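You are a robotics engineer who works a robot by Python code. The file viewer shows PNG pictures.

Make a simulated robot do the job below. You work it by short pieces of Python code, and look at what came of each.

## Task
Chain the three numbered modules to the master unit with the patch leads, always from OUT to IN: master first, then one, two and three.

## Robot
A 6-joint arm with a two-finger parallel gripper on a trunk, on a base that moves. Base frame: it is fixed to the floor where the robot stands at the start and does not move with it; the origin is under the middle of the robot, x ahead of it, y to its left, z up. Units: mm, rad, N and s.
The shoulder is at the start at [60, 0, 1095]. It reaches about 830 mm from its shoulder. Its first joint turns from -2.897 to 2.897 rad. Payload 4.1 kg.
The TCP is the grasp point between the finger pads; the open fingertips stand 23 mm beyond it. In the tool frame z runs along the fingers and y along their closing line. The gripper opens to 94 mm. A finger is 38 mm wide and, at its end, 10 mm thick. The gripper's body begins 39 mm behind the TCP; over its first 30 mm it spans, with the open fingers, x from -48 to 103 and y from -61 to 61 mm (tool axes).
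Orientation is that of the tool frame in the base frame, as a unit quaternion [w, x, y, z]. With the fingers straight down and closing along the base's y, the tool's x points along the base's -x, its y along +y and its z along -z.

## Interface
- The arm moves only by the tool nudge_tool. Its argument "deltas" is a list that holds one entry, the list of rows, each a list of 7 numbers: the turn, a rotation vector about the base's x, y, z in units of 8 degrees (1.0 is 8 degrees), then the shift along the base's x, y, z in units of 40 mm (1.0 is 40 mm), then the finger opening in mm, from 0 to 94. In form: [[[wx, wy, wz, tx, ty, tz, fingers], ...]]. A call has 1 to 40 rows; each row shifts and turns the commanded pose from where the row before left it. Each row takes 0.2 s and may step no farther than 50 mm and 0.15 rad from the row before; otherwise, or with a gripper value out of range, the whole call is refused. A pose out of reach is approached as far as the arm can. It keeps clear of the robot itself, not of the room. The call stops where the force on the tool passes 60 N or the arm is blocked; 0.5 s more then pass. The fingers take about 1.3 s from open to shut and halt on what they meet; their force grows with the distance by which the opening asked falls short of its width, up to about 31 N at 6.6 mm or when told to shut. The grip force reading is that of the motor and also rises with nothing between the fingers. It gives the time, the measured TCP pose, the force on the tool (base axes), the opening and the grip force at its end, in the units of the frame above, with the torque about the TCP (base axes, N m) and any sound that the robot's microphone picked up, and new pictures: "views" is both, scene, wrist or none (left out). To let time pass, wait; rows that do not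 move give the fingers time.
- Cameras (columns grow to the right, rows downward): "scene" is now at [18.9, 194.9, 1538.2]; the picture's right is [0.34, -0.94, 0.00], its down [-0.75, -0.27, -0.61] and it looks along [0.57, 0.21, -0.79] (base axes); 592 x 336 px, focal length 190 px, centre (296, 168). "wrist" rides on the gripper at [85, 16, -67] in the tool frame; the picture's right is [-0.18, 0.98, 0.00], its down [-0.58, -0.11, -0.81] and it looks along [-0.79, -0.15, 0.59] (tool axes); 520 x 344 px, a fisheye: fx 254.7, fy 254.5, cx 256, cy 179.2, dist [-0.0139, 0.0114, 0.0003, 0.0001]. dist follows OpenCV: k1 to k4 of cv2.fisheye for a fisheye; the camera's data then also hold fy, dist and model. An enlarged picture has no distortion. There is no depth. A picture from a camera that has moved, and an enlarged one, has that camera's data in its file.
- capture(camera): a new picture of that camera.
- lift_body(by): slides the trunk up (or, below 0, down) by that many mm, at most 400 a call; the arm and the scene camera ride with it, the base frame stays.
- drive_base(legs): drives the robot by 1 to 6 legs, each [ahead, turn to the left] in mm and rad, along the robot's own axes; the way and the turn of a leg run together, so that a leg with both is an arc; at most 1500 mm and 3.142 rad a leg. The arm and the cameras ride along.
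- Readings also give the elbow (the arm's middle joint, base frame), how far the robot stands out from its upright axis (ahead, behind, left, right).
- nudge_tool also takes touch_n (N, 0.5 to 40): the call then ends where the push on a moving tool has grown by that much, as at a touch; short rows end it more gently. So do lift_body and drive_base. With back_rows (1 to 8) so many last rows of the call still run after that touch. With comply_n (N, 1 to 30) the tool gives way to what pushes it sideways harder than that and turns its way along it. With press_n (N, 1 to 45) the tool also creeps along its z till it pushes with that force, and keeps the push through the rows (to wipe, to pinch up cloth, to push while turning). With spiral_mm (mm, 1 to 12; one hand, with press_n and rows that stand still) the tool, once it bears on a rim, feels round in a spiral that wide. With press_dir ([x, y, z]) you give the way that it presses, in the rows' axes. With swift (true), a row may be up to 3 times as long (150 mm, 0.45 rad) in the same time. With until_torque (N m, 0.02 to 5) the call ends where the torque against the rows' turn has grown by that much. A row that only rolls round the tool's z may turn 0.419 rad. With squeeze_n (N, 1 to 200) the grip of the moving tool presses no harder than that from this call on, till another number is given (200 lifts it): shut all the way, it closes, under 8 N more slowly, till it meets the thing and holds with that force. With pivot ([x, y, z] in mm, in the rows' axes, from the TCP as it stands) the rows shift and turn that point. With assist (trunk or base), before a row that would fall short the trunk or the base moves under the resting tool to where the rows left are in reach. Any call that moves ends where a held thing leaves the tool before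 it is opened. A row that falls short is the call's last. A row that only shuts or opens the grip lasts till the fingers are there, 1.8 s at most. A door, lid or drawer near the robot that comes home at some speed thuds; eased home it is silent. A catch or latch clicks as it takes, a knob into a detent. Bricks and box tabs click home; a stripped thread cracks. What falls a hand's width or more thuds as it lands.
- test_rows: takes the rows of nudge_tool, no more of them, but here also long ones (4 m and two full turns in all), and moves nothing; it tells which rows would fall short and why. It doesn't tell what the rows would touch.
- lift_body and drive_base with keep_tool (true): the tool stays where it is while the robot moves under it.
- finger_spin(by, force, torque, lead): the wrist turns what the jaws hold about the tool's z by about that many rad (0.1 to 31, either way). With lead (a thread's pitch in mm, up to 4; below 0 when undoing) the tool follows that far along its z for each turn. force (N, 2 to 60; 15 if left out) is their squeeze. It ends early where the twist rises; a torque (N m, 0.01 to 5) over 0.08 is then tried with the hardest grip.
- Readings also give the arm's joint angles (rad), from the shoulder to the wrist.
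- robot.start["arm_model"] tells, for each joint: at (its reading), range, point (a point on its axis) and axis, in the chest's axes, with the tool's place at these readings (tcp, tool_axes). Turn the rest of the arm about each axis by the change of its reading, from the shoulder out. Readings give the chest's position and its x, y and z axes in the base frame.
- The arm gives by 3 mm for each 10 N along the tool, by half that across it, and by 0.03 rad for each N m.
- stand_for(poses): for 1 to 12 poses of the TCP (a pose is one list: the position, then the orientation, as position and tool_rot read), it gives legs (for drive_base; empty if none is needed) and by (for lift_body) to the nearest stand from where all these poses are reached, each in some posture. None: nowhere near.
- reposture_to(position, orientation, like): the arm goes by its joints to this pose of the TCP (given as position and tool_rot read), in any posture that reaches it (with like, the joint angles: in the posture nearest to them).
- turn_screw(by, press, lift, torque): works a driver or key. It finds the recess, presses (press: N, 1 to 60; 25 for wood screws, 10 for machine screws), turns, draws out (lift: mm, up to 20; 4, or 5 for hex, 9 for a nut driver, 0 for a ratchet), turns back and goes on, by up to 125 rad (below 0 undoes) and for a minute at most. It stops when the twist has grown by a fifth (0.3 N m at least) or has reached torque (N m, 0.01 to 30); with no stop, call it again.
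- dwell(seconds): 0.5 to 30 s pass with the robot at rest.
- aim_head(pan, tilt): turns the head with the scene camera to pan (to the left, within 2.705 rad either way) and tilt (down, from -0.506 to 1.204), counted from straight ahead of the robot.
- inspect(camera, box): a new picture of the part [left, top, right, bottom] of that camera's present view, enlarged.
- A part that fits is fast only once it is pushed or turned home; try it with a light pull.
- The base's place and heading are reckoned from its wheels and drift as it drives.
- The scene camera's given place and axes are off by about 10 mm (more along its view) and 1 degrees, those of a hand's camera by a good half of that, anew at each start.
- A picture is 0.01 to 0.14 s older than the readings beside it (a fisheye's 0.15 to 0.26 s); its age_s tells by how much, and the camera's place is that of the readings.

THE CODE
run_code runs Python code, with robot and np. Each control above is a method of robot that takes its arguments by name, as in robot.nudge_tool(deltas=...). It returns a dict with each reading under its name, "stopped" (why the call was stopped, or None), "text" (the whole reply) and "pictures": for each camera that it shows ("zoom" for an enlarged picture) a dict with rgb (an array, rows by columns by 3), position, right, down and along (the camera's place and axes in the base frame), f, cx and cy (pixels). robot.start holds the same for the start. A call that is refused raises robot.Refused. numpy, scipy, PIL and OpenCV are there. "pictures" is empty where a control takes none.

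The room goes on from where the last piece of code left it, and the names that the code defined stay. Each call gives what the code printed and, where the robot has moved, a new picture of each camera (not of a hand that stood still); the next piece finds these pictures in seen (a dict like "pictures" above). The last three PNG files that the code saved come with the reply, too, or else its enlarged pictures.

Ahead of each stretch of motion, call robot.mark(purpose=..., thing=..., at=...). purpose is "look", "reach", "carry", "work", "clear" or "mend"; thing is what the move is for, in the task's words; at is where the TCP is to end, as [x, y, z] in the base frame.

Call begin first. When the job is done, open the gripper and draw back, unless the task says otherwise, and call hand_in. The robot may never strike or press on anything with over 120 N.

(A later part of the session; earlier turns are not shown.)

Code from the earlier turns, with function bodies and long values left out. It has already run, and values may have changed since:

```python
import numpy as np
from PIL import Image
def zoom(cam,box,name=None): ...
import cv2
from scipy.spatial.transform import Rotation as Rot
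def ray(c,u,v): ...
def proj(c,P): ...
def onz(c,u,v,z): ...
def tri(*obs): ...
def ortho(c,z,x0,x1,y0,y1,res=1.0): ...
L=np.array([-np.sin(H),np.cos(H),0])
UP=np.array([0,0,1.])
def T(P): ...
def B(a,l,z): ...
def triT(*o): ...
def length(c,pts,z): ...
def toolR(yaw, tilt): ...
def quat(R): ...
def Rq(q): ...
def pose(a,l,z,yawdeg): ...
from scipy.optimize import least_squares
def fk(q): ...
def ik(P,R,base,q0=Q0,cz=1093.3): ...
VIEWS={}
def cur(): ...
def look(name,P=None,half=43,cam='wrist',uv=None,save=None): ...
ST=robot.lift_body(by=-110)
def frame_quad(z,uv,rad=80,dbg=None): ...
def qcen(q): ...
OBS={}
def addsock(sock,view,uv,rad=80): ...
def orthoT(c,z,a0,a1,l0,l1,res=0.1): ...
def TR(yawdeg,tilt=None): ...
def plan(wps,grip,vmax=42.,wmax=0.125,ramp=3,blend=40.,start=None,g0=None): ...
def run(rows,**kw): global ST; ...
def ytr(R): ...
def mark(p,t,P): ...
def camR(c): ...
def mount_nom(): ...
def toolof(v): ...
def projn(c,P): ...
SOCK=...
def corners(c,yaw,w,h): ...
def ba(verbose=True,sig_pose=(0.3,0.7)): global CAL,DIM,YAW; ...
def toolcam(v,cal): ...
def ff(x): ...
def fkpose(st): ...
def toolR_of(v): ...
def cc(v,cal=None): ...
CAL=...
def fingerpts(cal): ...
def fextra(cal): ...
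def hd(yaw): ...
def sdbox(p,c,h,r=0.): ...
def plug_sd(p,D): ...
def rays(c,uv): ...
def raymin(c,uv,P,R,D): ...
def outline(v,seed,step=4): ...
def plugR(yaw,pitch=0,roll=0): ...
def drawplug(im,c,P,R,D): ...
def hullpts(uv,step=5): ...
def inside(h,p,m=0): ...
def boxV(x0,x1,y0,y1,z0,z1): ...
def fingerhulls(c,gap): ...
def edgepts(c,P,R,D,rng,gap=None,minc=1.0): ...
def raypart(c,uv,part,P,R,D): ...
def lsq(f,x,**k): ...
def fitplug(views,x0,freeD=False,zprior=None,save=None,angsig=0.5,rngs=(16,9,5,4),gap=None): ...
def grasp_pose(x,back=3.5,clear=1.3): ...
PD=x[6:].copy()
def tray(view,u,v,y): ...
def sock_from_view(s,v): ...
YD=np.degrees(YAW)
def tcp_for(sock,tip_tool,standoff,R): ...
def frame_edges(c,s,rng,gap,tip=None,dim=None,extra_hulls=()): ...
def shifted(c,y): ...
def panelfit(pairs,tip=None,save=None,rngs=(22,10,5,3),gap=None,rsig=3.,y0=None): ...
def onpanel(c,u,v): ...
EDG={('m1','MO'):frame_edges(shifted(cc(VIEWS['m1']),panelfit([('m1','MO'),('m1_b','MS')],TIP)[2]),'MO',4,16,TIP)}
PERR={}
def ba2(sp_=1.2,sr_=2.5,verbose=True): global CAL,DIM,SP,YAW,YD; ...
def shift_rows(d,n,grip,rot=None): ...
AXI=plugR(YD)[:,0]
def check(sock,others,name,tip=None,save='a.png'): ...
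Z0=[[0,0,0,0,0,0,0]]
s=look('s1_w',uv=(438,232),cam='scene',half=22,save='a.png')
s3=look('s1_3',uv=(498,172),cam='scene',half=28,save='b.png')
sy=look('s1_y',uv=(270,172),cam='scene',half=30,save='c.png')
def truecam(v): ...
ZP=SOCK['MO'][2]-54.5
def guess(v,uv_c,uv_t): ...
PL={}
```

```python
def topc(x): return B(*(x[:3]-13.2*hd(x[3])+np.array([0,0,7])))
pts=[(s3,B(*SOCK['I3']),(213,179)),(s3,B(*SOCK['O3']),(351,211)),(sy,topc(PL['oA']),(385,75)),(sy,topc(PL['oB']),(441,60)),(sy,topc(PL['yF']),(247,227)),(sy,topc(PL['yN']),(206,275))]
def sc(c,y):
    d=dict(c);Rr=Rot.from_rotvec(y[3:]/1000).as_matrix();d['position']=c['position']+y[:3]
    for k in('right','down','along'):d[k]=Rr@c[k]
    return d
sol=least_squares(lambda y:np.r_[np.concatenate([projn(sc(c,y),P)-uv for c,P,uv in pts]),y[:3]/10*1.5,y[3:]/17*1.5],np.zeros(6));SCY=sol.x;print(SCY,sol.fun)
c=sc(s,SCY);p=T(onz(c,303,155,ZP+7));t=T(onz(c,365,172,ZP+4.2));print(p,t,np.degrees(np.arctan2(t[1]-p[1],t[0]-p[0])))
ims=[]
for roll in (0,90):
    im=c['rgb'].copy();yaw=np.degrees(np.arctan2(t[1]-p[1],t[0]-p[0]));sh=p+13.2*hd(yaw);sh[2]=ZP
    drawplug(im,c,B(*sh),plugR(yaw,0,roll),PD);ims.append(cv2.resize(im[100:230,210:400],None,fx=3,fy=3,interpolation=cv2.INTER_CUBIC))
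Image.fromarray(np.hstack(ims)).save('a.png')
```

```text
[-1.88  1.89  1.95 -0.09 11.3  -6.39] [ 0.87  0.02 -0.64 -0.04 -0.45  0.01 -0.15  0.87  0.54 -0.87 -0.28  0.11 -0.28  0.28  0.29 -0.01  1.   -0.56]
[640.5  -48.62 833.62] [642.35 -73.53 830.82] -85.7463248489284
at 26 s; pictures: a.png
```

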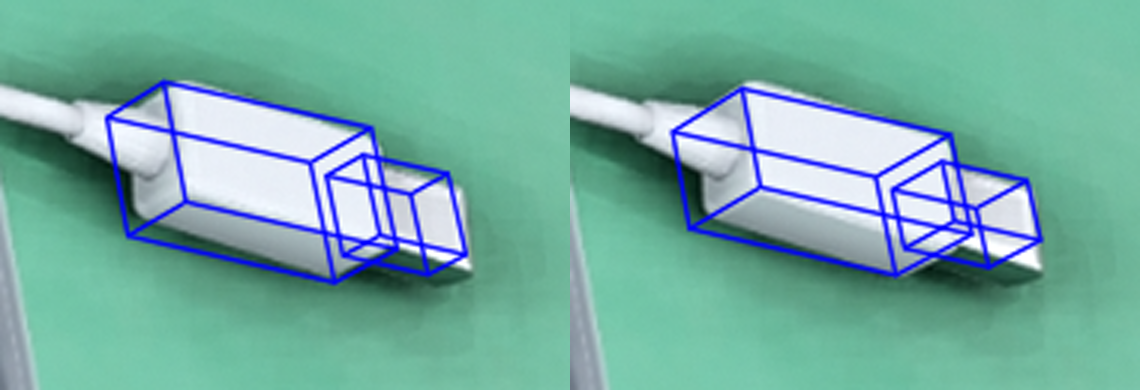

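```python
xw=np.array([641.5,-62.5,ZP,-87.])
P,R=cur();p=T(P)
mark('clear','white patch lead at the master unit',B(p[0]-22,p[1],p[2]+40))
run([[0,0,0,0,0,0,34]])
def hover_pose(x,h=34): return grasp_pose(x)+np.array([0,0,h])-6*hd(x[3])
hv=hover_pose(xw);print(hv)
rows=plan([(B(p[0]-25,p[1],p[2]+42),R),(B(720,200,945),TR(-45)),(B(*(hv+[0,25,25])),TR(xw[3])),(B(*hv),TR(xw[3]))],34,vmax=40,blend=30)
print(robot.test_rows(deltas=[rows])['text'])
mark('reach','white patch lead, second plug',B(*grasp_pose(xw)))
run(rows)
look('w2',P=B(*(xw[:3]-8*hd(xw[3]))),save='b.png')
x=fitplug(['w2'],xw,rngs=(30,16,8,4),save='a.png')
s=look('s2_M',P=B(*SOCK['MO']),cam='scene',half=25,save='c.png')
```

```text
rows 1 stopped None | T [864.84 402.61 900.6 ] yaw -1.24 tilt 9.86 roll -0.13 | F(a,l,z) [ 0.16  0.15 -0.5 ] gap 34.2 gf 0.1 t 26.9
    ['mean force: [1.67, -0.2, -0.3]', 'ft_torque: [0.02, 0.01, 0.02]', 'joint angles: [-0.552, 0.789, 0.0, 1.206, -0.108, 1.005, 0.609]', "joints allow a turn about the tool's z of: [2.269, -3.491]"]
[639.81 -30.34 880.84]
every row is in reach
rows 17 stopped None | T [640.66 -31.09 879.  ] yaw -86.90 tilt 10.06 roll 0.17 | F(a,l,z) [ 1.37  0.24 -0.3 ] gap 34.2 gf 0.0 t 30.7
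    ['ft_torque: [0.0, 0.0, 0.0]', 'joint angles: [0.347, 0.113, 0.0, 2.344, -0.274, 0.627, 1.372]', "joints allow a turn about the tool's z of: [1.571, -4.363]"]
plug [643.26 -66.24 825.48 -91.83   0.21  -0.08] dims [26.46 17.12 14.05  2.26 10.76 11.38  8.38] rms 0.057 n 178 off [[-0.0, -0.0, 0.0]]
at 31 s; pictures: scene, wrist, b.png, a.png, c.png
```

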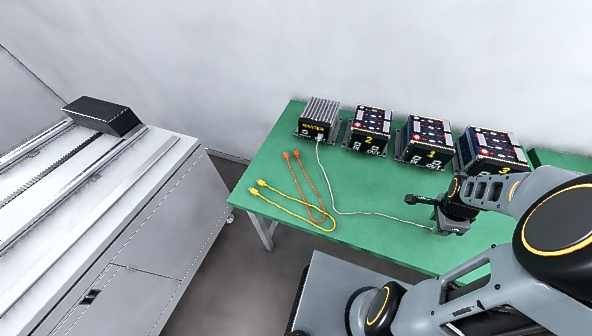

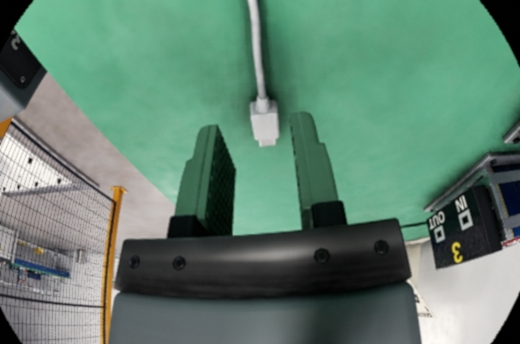

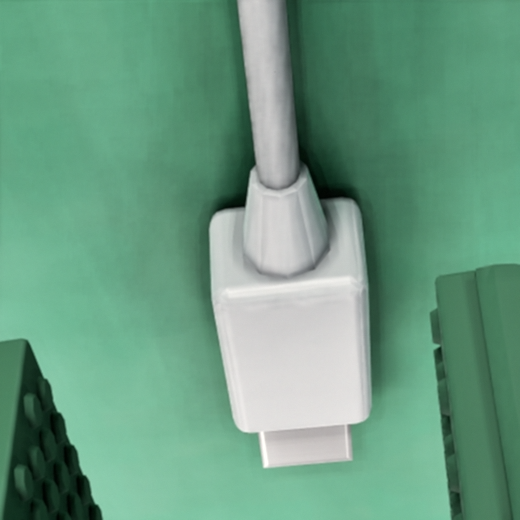

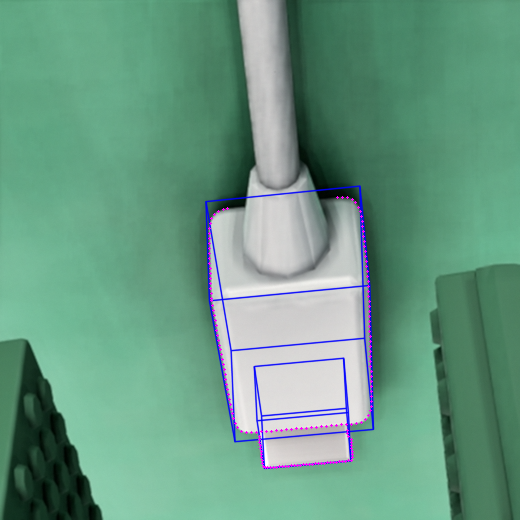

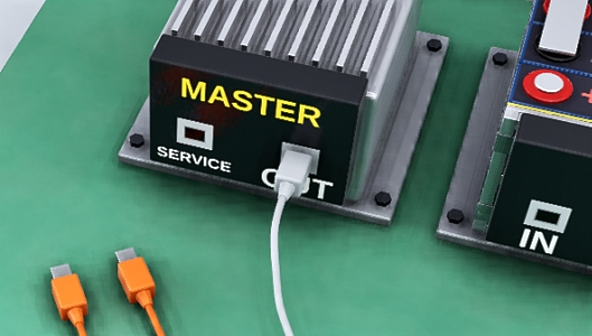

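```python
def descend(x,name,g=34):
    gp=grasp_pose(x,back=4.0,clear=1.3);mark('reach',THING,B(*gp))
    run(plan([(B(*gp),TR(x[3]))],g,vmax=12,ramp=1),touch_n=5)
    look(name,P=B(*(x[:3]-10*hd(x[3]))))
    x5=fitplug([name],x,save='a.png');P,R=cur();sh=R.T@(B(*x5[:3])-P)
    print('shoulder in tool',sh,'tcp above plug axis %.2f'%(P[2]-x5[2]),'fwd %.2f'%((x5[:2]-T(P)[:2])@hd(x5[3])[:2]),'yaw diff %.2f'%(x5[3]-ytr(R)[0]));return x5
THING='white patch lead, second plug'
x5=descend(x,'w3')
```

```text
rows 4 stopped None | T [642.63 -41.4  848.4 ] yaw -91.69 tilt 10.22 roll 0.15 | F(a,l,z) [0.35 0.08 0.1 ] gap 34.2 gf 0.2 t 32.6
    ['ft_torque: [-0.02, 0.01, 0.0]', 'joint angles: [0.374, 0.22, 0.0, 2.334, -0.319, 0.546, 1.482]', "joints allow a turn about the tool's z of: [1.396, -4.363]"]
plug [643.23 -64.9  826.55 -92.05   0.15  -0.03] dims [26.46 17.12 14.05  2.26 10.76 11.38  8.38] rms 0.040 n 204 off [[0.0, -0.0, -0.0]]
shoulder in tool [-19.22   1.23  25.67] tcp above plug axis 21.85 fwd 23.46 yaw diff -0.36
at 33 s; pictures: scene, wrist, a.png
```

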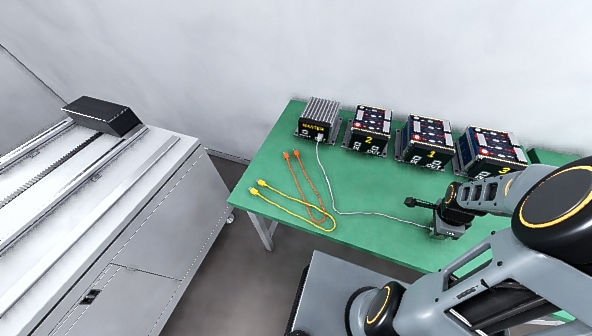

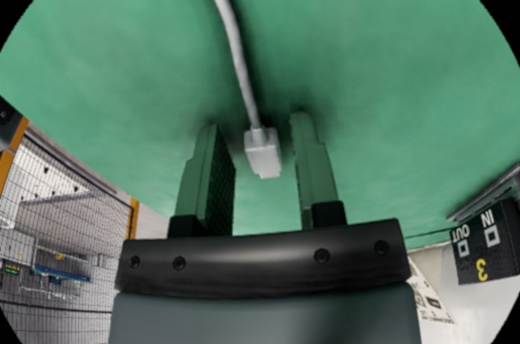

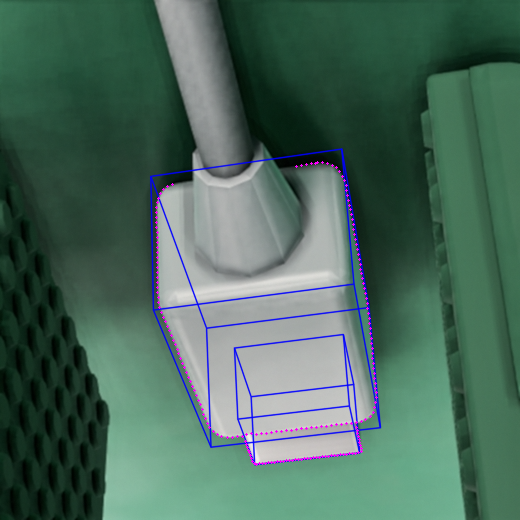

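```python
def close_on(x5,name,fwd=26.2,down=20.6):
    P,R=cur();p=T(P);h=hd(x5[3]);lat=np.array([-h[1],h[0],0]);dv=x5[:3]-p
    d=h*(dv@h-fwd)+lat*(dv@lat)+UP*(dv[2]+down);print('adjust',d)
    run(shift_rows(B(*d),1,27)+[[0,0,0,0,0,0,23],[0,0,0,0,0,0,0],[0,0,0,0,0,0,0]])
    look(name,P=B(*(x5[:3]-10*h)),save='b.png')
    return inhand(name,B(*d),x5,P,R)
def inhand(name,d,x5,P0,R0,save='a.png'):
    """plug pose in the tool frame; y=0 and no yaw/roll to the pads"""
    c=toolcam(VIEWS[name],CAL);c['tcp']=np.zeros(3);c['R']=np.eye(3)
    sh0=R0.T@(B(*x5[:3])-P0-d);Rp0=toolR(0,np.radians(ytr(R0)[1])).T
    def pose(y): return y[:3],Rot.from_rotvec(np.radians(y[3:6])).as_matrix()@Rp0
    y=np.r_[sh0[0],0,sh0[2],0,0,0]
    for rng in (16,8,4):
        e=edgepts(c,*pose(y),PD,rng,gap=ST['finger_gap']+0.5)
        f=lambda y:np.r_[raypart(c,*e,*pose(y),PD),y[1]/0.15*.2,(y[0]-sh0[0])/1.2*.2,(y[2]-sh0[2])/1.2*.2,y[3]/.5*.2,y[4]/1.5*.2,y[5]/.5*.2]
        sol=lsq(f,y);y=sol.x
    P_,R_=pose(y);tip=P_+R_[:,0]*PD[4]
    im=c['rgb'].copy();drawplug(im,c,P_,R_,PD)
    for p in e[0]:cv2.circle(im,(int(p[0]),int(p[1])),1,(255,0,255),-1)
    Image.fromarray(im).save(save)
    print('in hand: shoulder',y[:3],'expected',sh0,'rot',y[3:],'tip',tip,'n',len(e[0]),'rms %.3f'%np.sqrt(np.mean(sol.fun**2)))
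    return tip,R_
TIP,RP=close_on(x5,'w4')
```

```text
adjust [ 1.53  2.69 -1.25]
rows 4 stopped None | T [644.08 -38.31 847.  ] yaw -91.69 tilt 10.22 roll 0.15 | F(a,l,z) [-0.14  0.48 -0.1 ] gap 15.8 gf 31.1 t 33.8
    ['mean force: [0.36, -0.17, -0.01]', 'ft_torque: [0.0, -0.02, 0.01]', 'joint angles: [0.365, 0.229, 0.0, 2.328, -0.323, 0.543, 1.494]', "joints allow a turn about the tool's z of: [1.396, -4.363]"]
in hand: shoulder [-21.43  -0.03  24.27] expected [-22.13  -0.22  24.92] rot [-0.03 -0.19  0.  ] tip [-32.02  -0.03  26.15] n 64 rms 0.059
at 34 s; pictures: scene, wrist, b.png, a.png
```

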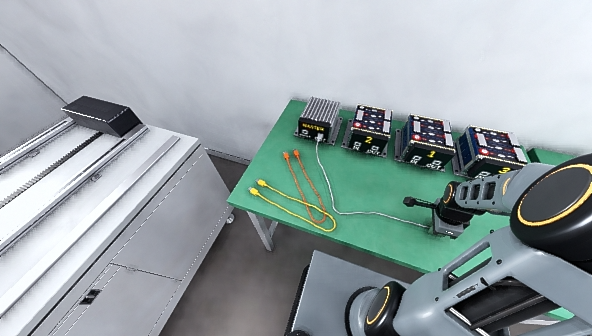

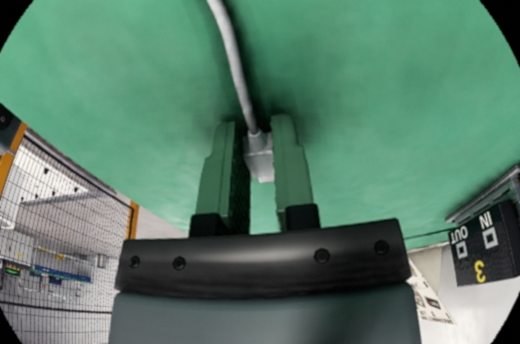

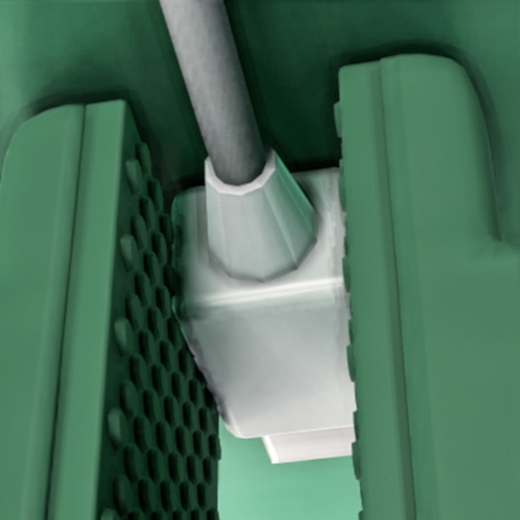

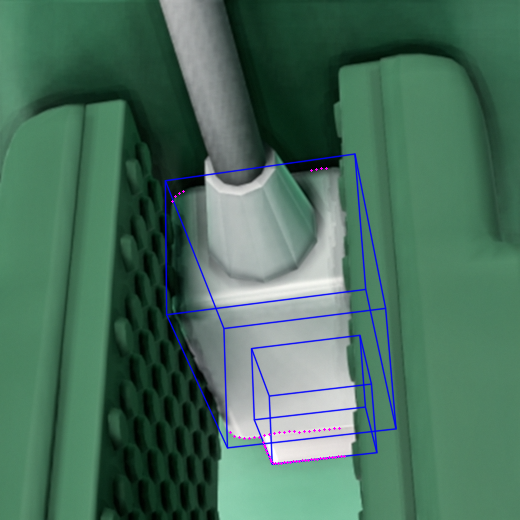

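```python
TIP=TIP+np.array([-.25,0,.25])
Rin=TR(YD,np.radians(10.1));AXI=plugR(YD)[:,0]
tg=tcp_for('I1',TIP,10,Rin);t=T(tg)
P,R=cur();p=T(P);y0=ytr(R)[0]
mark('carry','white patch lead to IN of module 1',tcp_for('I1',TIP,-9.7,Rin))
rows=plan([(B(p[0]+8,p[1]+2,885),TR(y0+4)),(tg-45*AXI,Rin),(tg,Rin)],0,vmax=36,blend=32)
print(len(rows),robot.test_rows(deltas=[rows])['text'])
run(rows+Z0)
rel,Rt,y=check('I1',['O1','I3'],'i1')
```

```text
17 every row is in reach
rows 18 stopped None | T [839.88  28.37 900.5 ] yaw -1.35 tilt 9.98 roll -0.14 | F(a,l,z) [-0.2   0.61  0.9 ] gap 15.8 gf 30.5 t 37.6
    ['ft_torque: [0.0, -0.03, -0.02]', 'joint angles: [0.157, 0.485, 0.0, 1.723, 0.035, 0.761, -0.173]', "joints allow a turn about the tool's z of: [3.142, -2.793]"]
panel: reading error [-2.88 -0.23 -0.01] rot [-1.76  5.83 -0.61] rms px 0.32 [21, 68, 68]
tip rel socket [-11.38  -0.05  -1.25] [-1.38  9.64 -0.25]
at 38 s; pictures: scene, wrist, a.png
```

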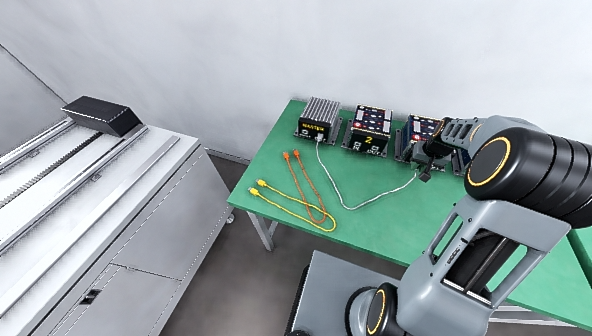

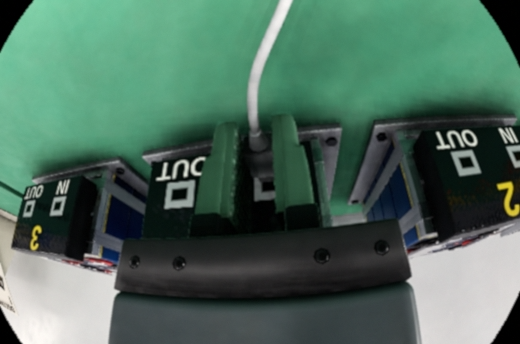

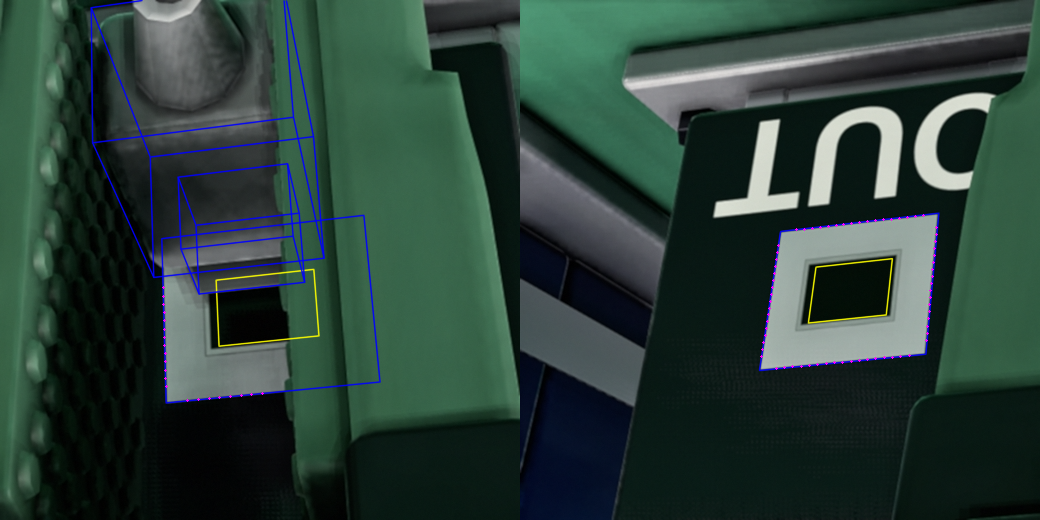

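```python
rel,Rt,y=check('I1',['O1','I3','O2'],'i1')
def approach(rel,Rt,standoff=3.0):
    rv=Rot.from_matrix(Rin@Rt.T).as_rotvec()
    if np.linalg.norm(rv)<0.004: rv=np.zeros(3)
    d=B(*(-rel))-standoff*AXI-np.cross(rv,Rt@TIP);print('move',T(d),'rot deg',np.degrees(T(rv)))
    run(shift_rows(d,3 if np.linalg.norm(d)>4 else 1,0,rv)+Z0*2)
approach(rel,Rt)
rel,Rt,y=check('I1',['O1','I3','O2'],'i2')
```

```text
panel: reading error [-2.56 -0.24 -0.1 ] rot [-2.92  7.97 -1.76] rms px 0.32 [21, 68, 68, 68]
tip rel socket [-11.1   -0.12  -1.41] [-1.45  9.52 -0.32]
move [ 7.88 -0.18  1.05] rot deg [ 0.31 -0.58  0.39]
rows 5 stopped None | T [846.8   27.21 902.1 ] yaw -0.97 tilt 10.71 roll 0.05 | F(a,l,z) [-0.21  0.29 -0.7 ] gap 15.8 gf 31.0 t 38.6
    ['mean force: [-0.43, 0.37, -0.28]', 'ft_torque: [0.01, 0.02, -0.02]', 'joint angles: [0.161, 0.499, 0.0, 1.696, 0.044, 0.764, -0.19]', "joints allow a turn about the tool's z of: [3.142, -2.793]"]
panel: reading error [ 0.48 -0.71 -0.52] rot [0.44 6.69 0.05] rms px 0.30 [8, 68, 68, 68]
tip rel socket [-0.83 -1.31  0.28] [-0.97 10.33  0.07]
at 39 s; pictures: scene, wrist, a.png
```

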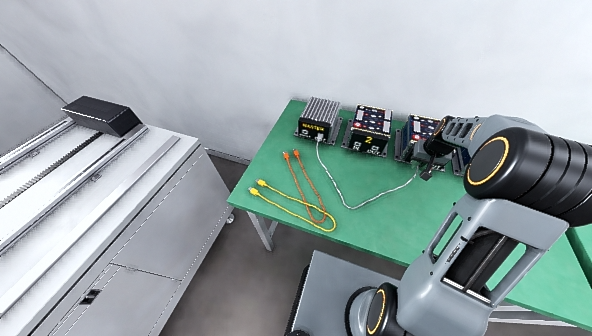

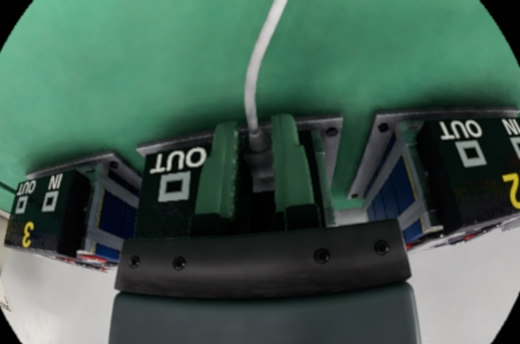

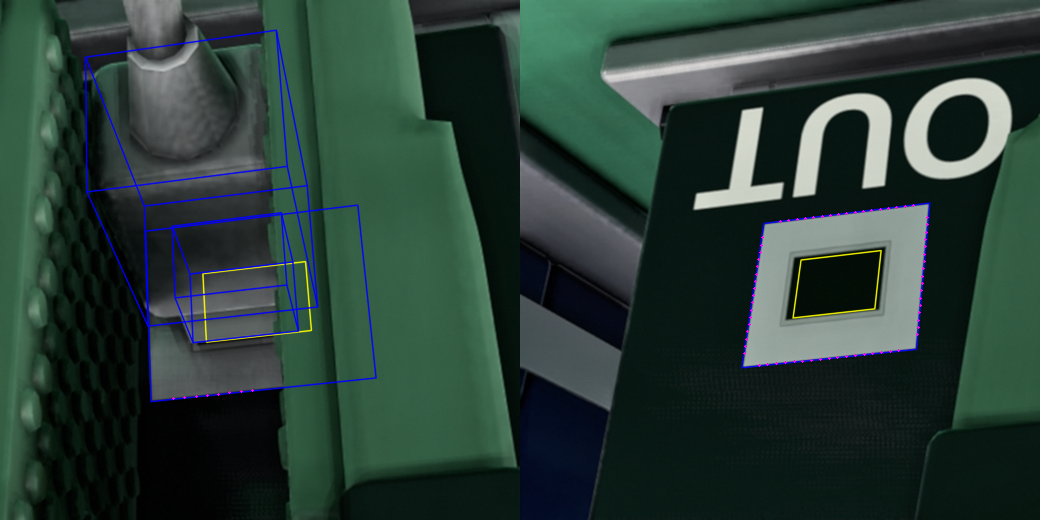

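```python
def insert(rel,what):
    P,R=cur();mark('work',what,P+(9.7-rel[0])*AXI)
    LAT=plugR(YD)[:,1];v=B(*rel)
    corr=-(v@LAT)*LAT*1.15-rel[2]*UP
    tot=9.7-v@AXI+3.0;n=int(np.ceil(tot/2.2))
    rows=shift_rows(corr,1,0)+(Z0 if np.linalg.norm(corr)>0.7 else [])+[[0,0,0,*map(float,AXI*tot/n/40),0]]*n+Z0*2
    run(rows,touch_n=15)
insert(rel,'white patch lead into IN of module 1')
rel,Rt,y=check('I1',['O1','I3','O2'],'i3')
```

```text
rows 11 stopped None | T [857.5  28.5 902.7] yaw -0.98 tilt 10.00 roll -0.06 | F(a,l,z) [-10.08  -2.8    0.6 ] gap 15.8 gf 30.8 t 41.0
    ['mean force: [-8.4, -6.21, -0.6]', 'ft_torque: [-0.09, 0.11, -0.07]', 'joint angles: [0.152, 0.536, 0.0, 1.637, 0.035, 0.796, -0.171]', "joints allow a turn about the tool's z of: [3.142, -2.793]"]
panel: reading error [-0.2  -0.67 -1.54] rot [-0.16  5.77 -1.89] rms px 0.30 [8, 68, 68, 68]
tip rel socket [ 8.95 -0.11 -0.57] [-1.09  9.67 -0.08]
at 41 s; pictures: scene, wrist, a.png
```

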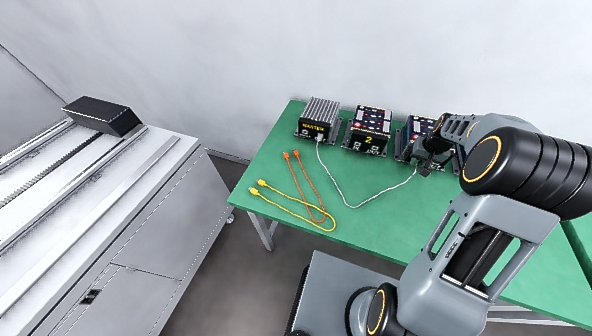

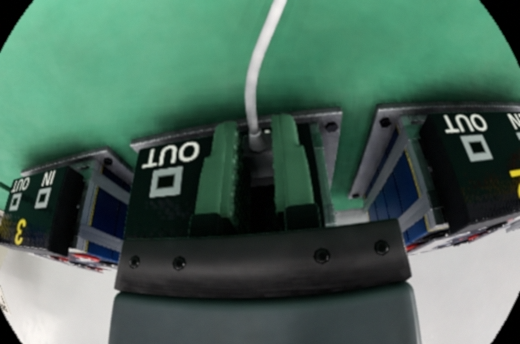

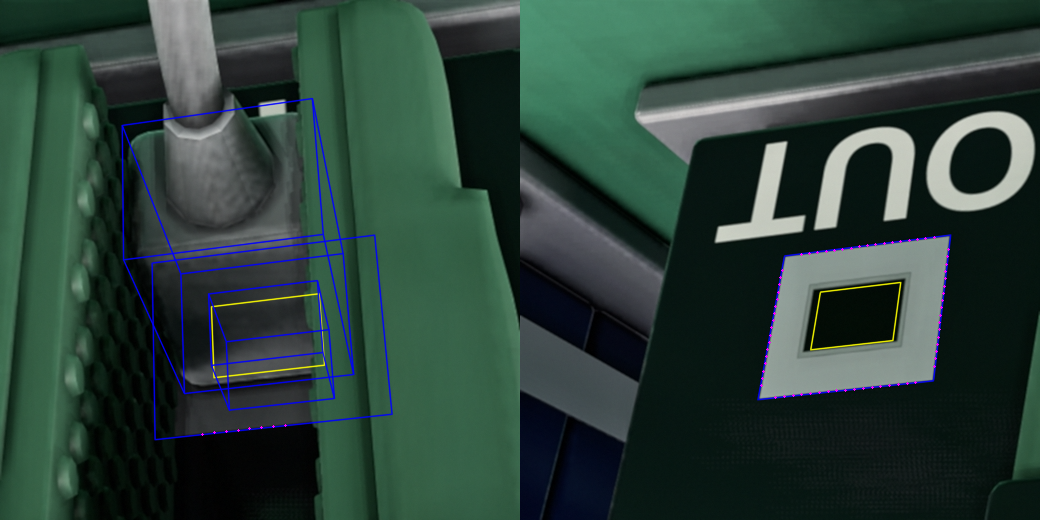

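```python
run(shift_rows(2.6*AXI-1.3*L,2,0)+Z0*3,touch_n=12)
rel,Rt,y=check('I1',['O1','I3','O2'],'i4')
```

```text
rows 5 stopped None | T [859.94  27.29 901.2 ] yaw -0.72 tilt 9.96 roll 0.39 | F(a,l,z) [-9.61  3.42  0.8 ] gap 15.8 gf 31.1 t 42.2
    ['mean force: [-10.07, -1.53, 0.44]', 'ft_torque: [-0.01, 0.18, 0.1]', 'joint angles: [0.157, 0.543, 0.0, 1.625, 0.047, 0.805, -0.188]', "joints allow a turn about the tool's z of: [3.142, -2.793]", 'heard: snap']
panel: reading error [ 0.15  0.08 -0.06] rot [-0.95  4.19 -0.27] rms px 0.38 [8, 68, 68, 68]
tip rel socket [11.75 -0.2  -0.55] [-0.73  9.72  0.33]
at 42 s; pictures: scene, wrist, a.png
```

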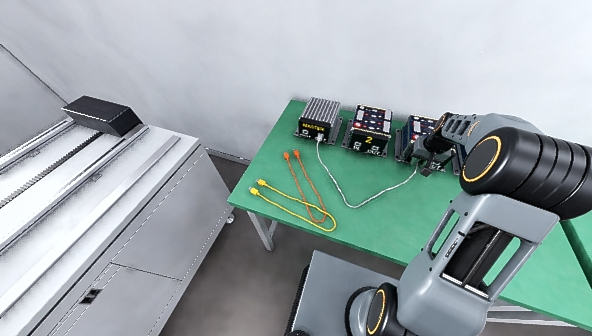

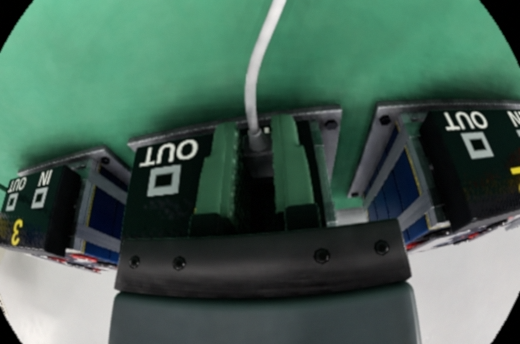

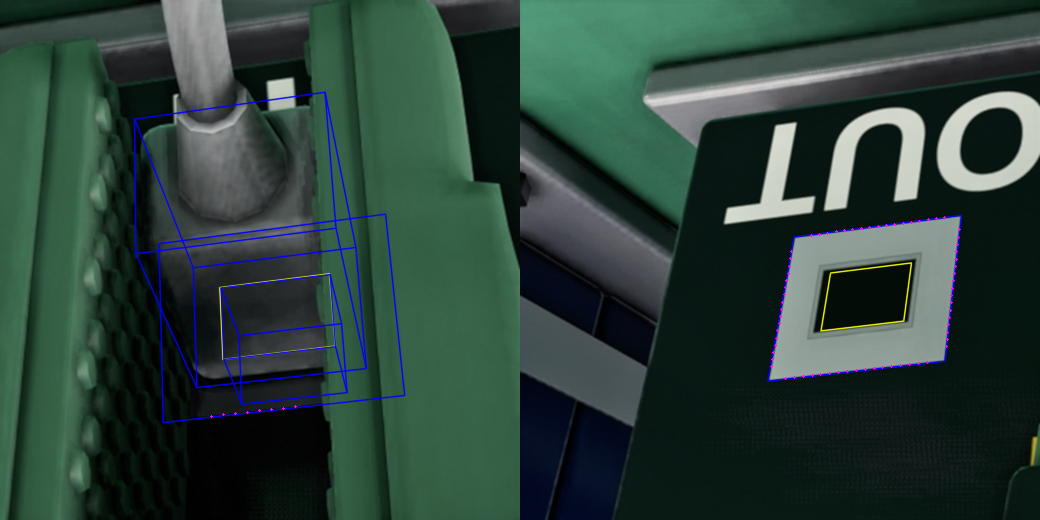

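```python
run(shift_rows(-5.2*AXI,3,0)+Z0*3,touch_n=15)
rel,Rt,y=check('I1',['O1','I3','O2'],'i5')
s=look('s3_y',uv=(290,185),cam='scene',half=50,save='c.png')
```

```text
rows 6 stopped None | T [859.62  27.3  900.8 ] yaw -0.82 tilt 10.76 roll 0.26 | F(a,l,z) [ 4.16  1.46 -0.7 ] gap 15.8 gf 31.2 t 43.6
    ['mean force: [3.26, 3.02, -0.68]', 'ft_torque: [0.04, -0.01, 0.06]', 'joint angles: [0.157, 0.532, 0.0, 1.644, 0.049, 0.782, -0.19]', "joints allow a turn about the tool's z of: [3.142, -2.793]"]
panel: reading error [ 0.16  0.15 -0.07] rot [0.09 5.61 0.05] rms px 0.36 [8, 68, 68, 68]
tip rel socket [11.7  -0.21 -0.5 ] [-0.82 10.44  0.26]
at 44 s; pictures: scene, wrist, a.png, c.png
```

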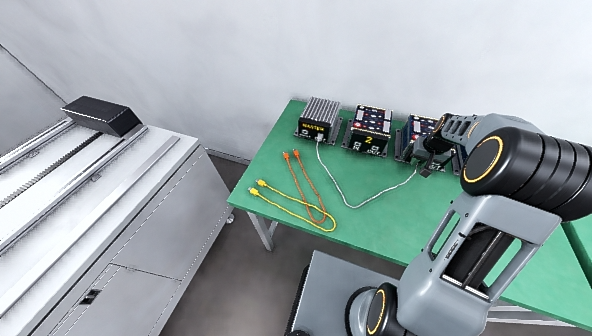

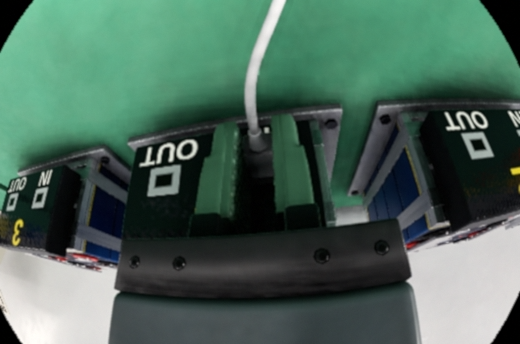

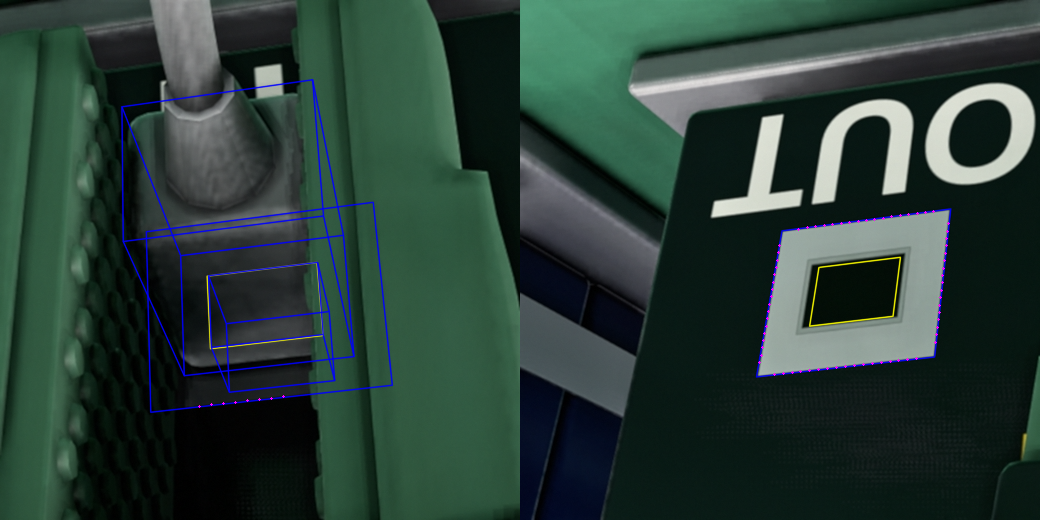

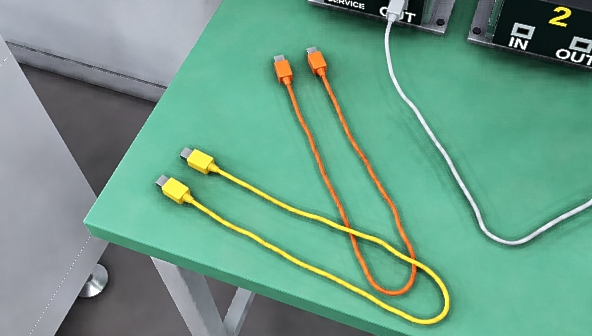

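```python
def learn(name,sock,others,y):
    for s in others:
        v=name+'_'+s;c=shifted(cc(VIEWS[v]),y)
        try:
            o,h=frame_quad(VIEWS[v],projn(c,B(*SOCK[s])),120)
            uv=projn(c,corners(SOCK[s],YAW,*DIM));err=min(np.abs(np.roll(o,k,0)-uv).max() for k in range(4))
            if err<4: OBS.setdefault(s,{})[v]=(o,h)
            else: print('skip',v,err)
        except Exception as e: print('fail',v,e)
    v=name+'_'+sock;e=frame_edges(shifted(cc(VIEWS[v]),y),sock,4,16,TIP)
    if len(e):EDG[(v,sock)]=e
for nm in('i1','i2'):
    pr=[(nm+'_'+s,s) for s in('I1','O1','I3','O2')];yy=panelfit(pr,TIP)[2];learn(nm,'I1',['O1','I3','O2'],yy)
ba2()
pr=[('i5_'+s,s) for s in('I1','O1','I3','O2')];Pt,Rt,_=panelfit(pr,TIP);print(T(Pt+Rt@TIP)-SOCK['I1'])
pr=[('m6_'+s,s) for s in('MO','MS','I2','O2')];Pt,Rt,_=panelfit(pr,np.array([-31.0,0,25.2]));print(T(Pt+Rt@np.array([-31.0,0,25.2]))-SOCK['MO'])
```

```text
panel: reading error [-2.56 -0.24 -0.1 ] rot [-2.92  7.97 -1.76] rms px 0.32 [21, 68, 68, 68]
panel: reading error [ 0.48 -0.71 -0.52] rot [0.44 6.69 0.05] rms px 0.30 [8, 68, 68, 68]
cal [ 0.54  2.4   1.83 10.97  0.14 -4.22] +- [1.01 1.33 1.38 0.56 0.2  0.62] 
yaw -1.0229928715987195 dim [23.84 20.84] sp 68.07473200142199 +- 0.14908183984572967 rms 0.2341260829786609 da [ 0.    0.01 -0.04  0.02]
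{'MO': [891.06, 399.87, 881.45], 'I2': [888.34, 247.75, 881.45], 'O2': [887.13, 179.69, 881.45], 'I1': [884.37, 27.64, 881.45], 'O1': [883.15, -40.43, 881.45], 'I3': [880.5, -192.45, 881.45], 'O3': [879.28, -260.51, 881.45], 'MS': [892.27, 467.93, 881.45]}
[ 630.64  368.57 1005.2 ] [0.52 0.6  0.51] [ 1.74 -0.75 -1.53]
[ 630.63  368.25 1113.  ] [ 0.86 -0.59  0.22] [ 0.87 -1.53 -2.25]
[835.18 401.04 896.1 ] [-1.16  0.39  0.34] [ 0.29 -0.06  1.61]
[ 691.17 -124.75  879.7 ] [1.46 1.2  1.18] [-1.68 -0.8   1.55]
[ 693.59 -130.64  846.9 ] [-0.02 -1.12 -1.33] [ 0.83  0.84 -0.05]
[ 704.36 -124.8   935.5 ] [ 0.65 -0.5  -0.45] [-0.22  0.28 -0.14]
[839.88  28.37 900.5 ] [-2.67  0.23 -0.07] [-2.63  1.99 -1.16]
[846.8   27.21 902.1 ] [ 0.37 -0.22 -0.4 ] [0.65 1.54 0.54]
panel: reading error [0.06 0.64 0.12] rot [0.3  0.97 0.55] rms px 0.25 [9, 68, 68, 68]
[11.92 -0.13 -0.47]
panel: reading error [ 0.15  0.31 -0.57] rot [ 0.42 -0.23  0.97] rms px 0.18 [9, 68, 68, 68]
[10.15 -0.13 -0.08]
at 44 s; pictures: none, as the robot has not moved
```

```python
AXI=plugR(YD)[:,0];Rin=TR(YD,np.radians(10.1))
def release_and_go(what,xn,thing,via,name,g=34,h=34):
    global THING
    P,R=cur();p=T(P);THING=thing
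    hv=hover_pose(xn,h)
    wps=[(B(p[0]-25,p[1],p[2]+42),R)]+via+[(B(*(hv+np.array([0,0,25])-25*hd(xn[3]))),TR(xn[3])),(B(*hv),TR(xn[3]))]
    rows=plan(wps,g,vmax=40,blend=30);t=robot.test_rows(deltas=[rows])['text'];print(len(rows),t)
    assert t.startswith('every row')
    mark('clear',what,B(p[0]-25,p[1],p[2]+42));run([[0,0,0,0,0,0,g]])
    mark('reach',thing,B(*grasp_pose(xn)));run(rows+[[0,0,0,0,0,0,g]])
    look(name,P=B(*(xn[:3]-8*hd(xn[3]))),save='b.png')
    return fitplug([name],xn,rngs=(30,16,8,4),save='a.png')
x=release_and_go('white patch lead at module 1',PL['yF'][:4],'yellow patch lead, first plug',[(B(700,300,945),TR(50))],'y1')
s=look('s4_1',P=B(*SOCK['I1']),cam='scene',half=25,save='c.png')
```

```text
19 every row is in reach
rows 1 stopped None | T [857.79  27.54 902.1 ] yaw -0.82 tilt 10.76 roll 0.26 | F(a,l,z) [0.16 0.15 0.5 ] gap 33.7 gf 0.2 t 44.8
    ['mean force: [0.14, 0.42, -0.01]', 'ft_torque: [0.04, 0.03, 0.0]', 'joint angles: [0.157, 0.531, 0.0, 1.646, 0.049, 0.78, -0.19]', "joints allow a turn about the tool's z of: [3.142, -2.793]"]
rows 20 stopped None | T [622.81 536.36 880.  ] yaw 79.11 tilt 9.85 roll -0.07 | F(a,l,z) [-0.45  0.8  -0.6 ] gap 33.7 gf 0.2 t 49.0
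    ['ft_torque: [0.02, 0.02, 0.01]', 'joint angles: [-0.986, 0.543, 0.0, 1.691, 0.101, 0.752, -0.48]', "joints allow a turn about the tool's z of: [3.491, -2.443]"]
plug [633.71 569.82 825.3   78.9    0.05  -0.07] dims [26.46 17.12 14.05  2.26 10.76 11.38  8.38] rms 0.078 n 180 off [[0.0, -0.0, -0.0]]
at 49 s; pictures: scene, wrist, b.png, a.png, c.png
```

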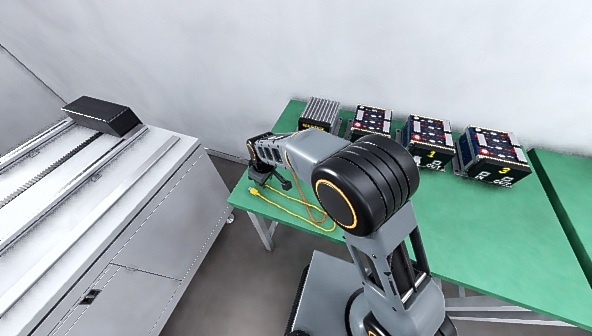

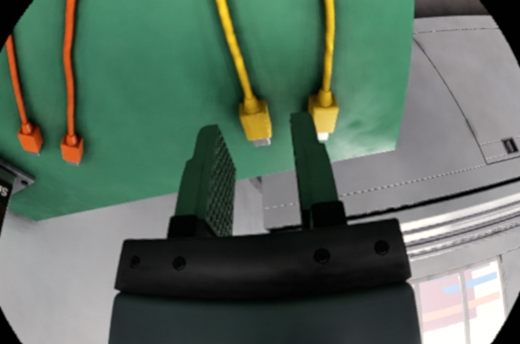

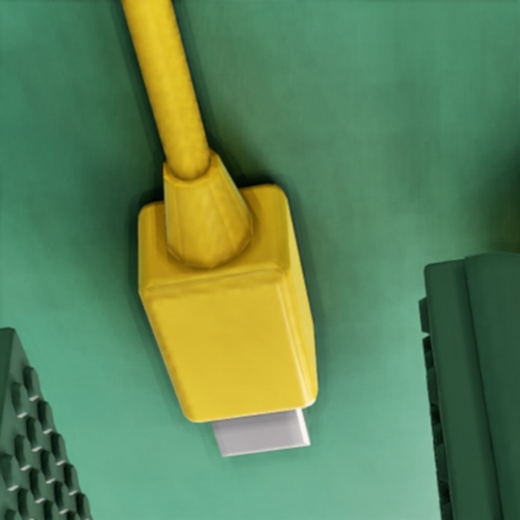

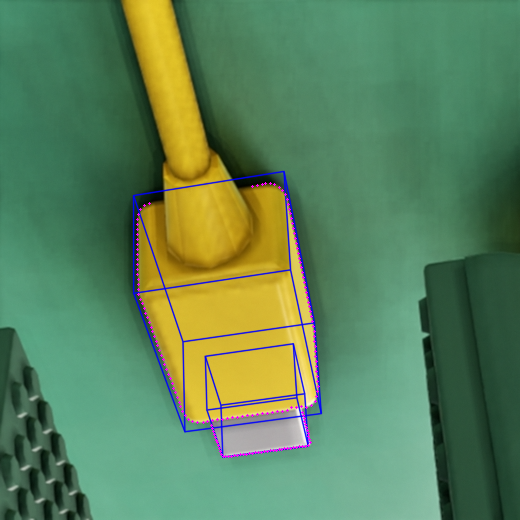

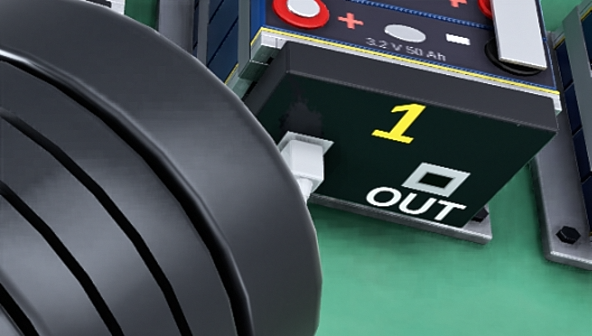

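```python
def descend(x,name,g=34):
    gp=grasp_pose(x,back=5.5,clear=0.8);mark('reach',THING,B(*gp))
    run(plan([(B(*gp),TR(x[3]))],g,vmax=12,ramp=1),touch_n=5)
    look(name,P=B(*(x[:3]-10*hd(x[3]))))
    x5=fitplug([name],x,save='a.png');P,R=cur();sh=R.T@(B(*x5[:3])-P)
    print('shoulder in tool',sh,'tcp above plug axis %.2f'%(P[2]-x5[2]),'fwd %.2f'%((x5[:2]-T(P)[:2])@hd(x5[3])[:2]),'yaw diff %.2f'%(x5[3]-ytr(R)[0]));return x5
x5=descend(x,'y2')
```

```text
rows 4 stopped None | T [629.32 542.49 847.4 ] yaw 79.02 tilt 9.84 roll -0.06 | F(a,l,z) [ 0.32 -0.01 -0.8 ] gap 33.7 gf 0.1 t 50.8
    ['ft_torque: [0.02, -0.02, 0.0]', 'joint angles: [-0.981, 0.628, 0.0, 1.67, 0.11, 0.689, -0.494]', "joints allow a turn about the tool's z of: [3.491, -2.443]"]
plug [633.64 570.89 825.18  79.16  -0.17  -0.16] dims [26.46 17.12 14.05  2.26 10.76 11.38  8.38] rms 0.071 n 198 off [[0.0, -0.0, 0.0]]
shoulder in tool [-24.48   1.2   26.8 ] tcp above plug axis 22.22 fwd 28.71 yaw diff 0.14
at 51 s; pictures: scene, wrist, a.png
```

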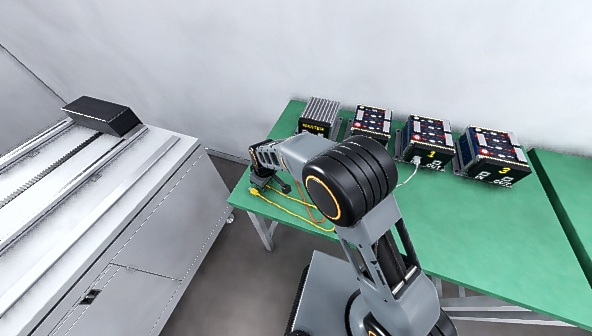

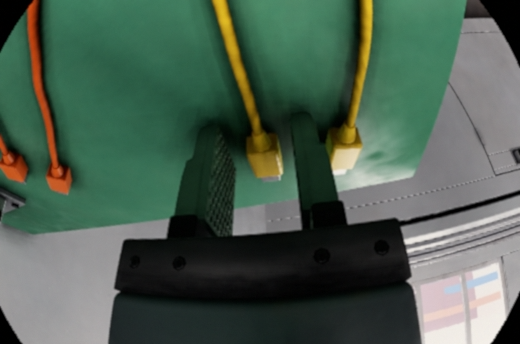

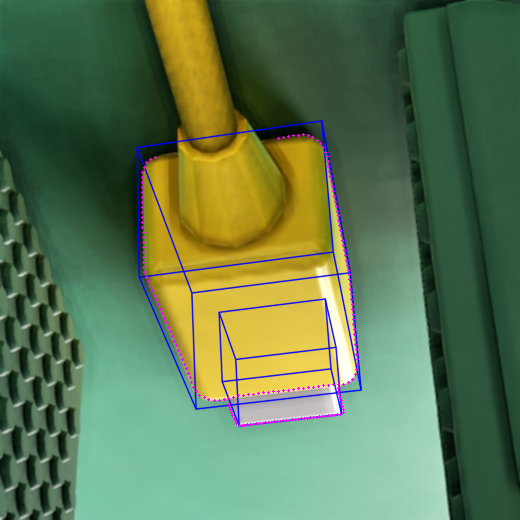

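```python
TIP,RP=close_on(x5,'y3',fwd=26.8,down=20.5)
```

```text
adjust [-0.73  2.08 -1.72]
rows 4 stopped None | T [627.64 546.3  845.8 ] yaw 79.11 tilt 9.85 roll -0.07 | F(a,l,z) [-0.46 -0.68  0.8 ] gap 16.1 gf 30.8 t 52.1
    ['mean force: [0.08, -0.48, 1.22]', 'ft_torque: [-0.02, 0.0, 0.01]', 'joint angles: [-0.988, 0.632, 0.0, 1.663, 0.106, 0.691, -0.485]', "joints allow a turn about the tool's z of: [3.491, -2.443]"]
in hand: shoulder [-23.37  -0.2   23.96] expected [-22.9    0.09  24.78] rot [ 0.01 -0.47  0.17] tip [-33.99  -0.23  25.72] n 66 rms 0.056
at 52 s; pictures: scene, wrist, b.png, a.png
```

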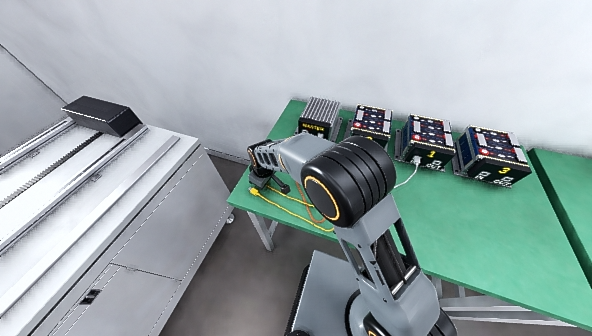

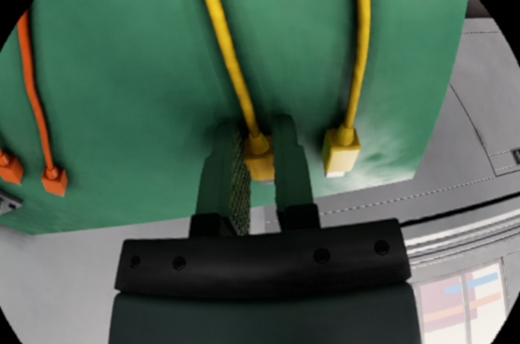

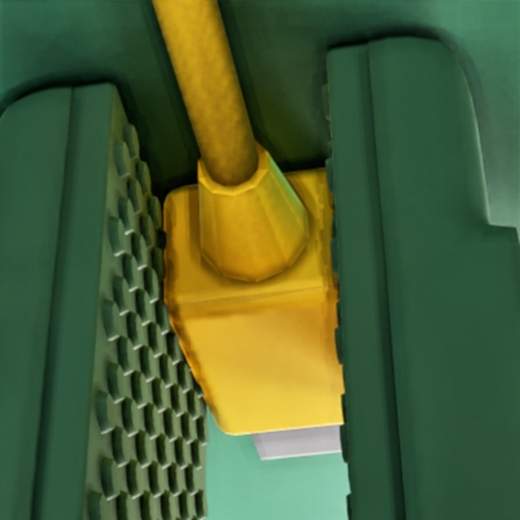

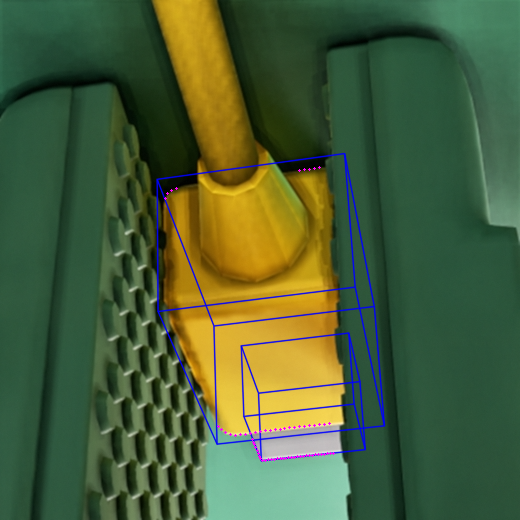

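```python
TIP[1]=0
def carry(sock,what,via,vmax=36,standoff=10):
    global Rin
    pit=np.degrees(np.arctan2(RP[2,0],-RP[0,0]))   # plug axis pitch in the tool
    Rin=TR(YD,np.radians(pit));tg=tcp_for(sock,TIP,standoff,Rin)
    P,R=cur();p=T(P);y0=ytr(R)[0]
    rows=plan([(B(p[0]+3,p[1],892),TR(y0*0.96))]+via+[(tg-55*AXI+4*UP,Rin),(tg,Rin)],0,vmax=vmax,blend=32)
    t=robot.test_rows(deltas=[rows])['text'];print(len(rows),t,'pitch',pit);assert t.startswith('every row')
    mark('carry',what,tcp_for(sock,TIP,-10.8,Rin));run(rows+Z0)
carry('O1','yellow patch lead to OUT of module 1',[(B(705,330,925),TR(30)),(B(755,30,925),TR(0))])
rel,Rt,y=check('O1',['I3','O3','O2'],'o1')
s=look('s5_y',uv=(300,195),cam='scene',half=50,save='c.png')
```

```text
23 every row is in reach pitch 9.367759933883272
rows 24 stopped None | T [838.09 -40.01 901.4 ] yaw -1.43 tilt 9.47 roll 0.30 | F(a,l,z) [ 0.12 -0.26 -0.6 ] gap 16.1 gf 31.7 t 57.3
    ['ft_torque: [-0.01, 0.0, -0.05]', 'joint angles: [0.298, 0.529, 0.0, 1.651, 0.072, 0.806, -0.337]', "joints allow a turn about the tool's z of: [3.316, -2.618]"]
panel: reading error [-1.28  0.79 -0.95] rot [-0.51 -1.66  1.59] rms px 0.26 [16, 68, 68, 56]
tip rel socket [-8.56  0.43 -0.7 ] [-1.34  9.57  0.27]
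at 57 s; pictures: scene, wrist, a.png, c.png
```

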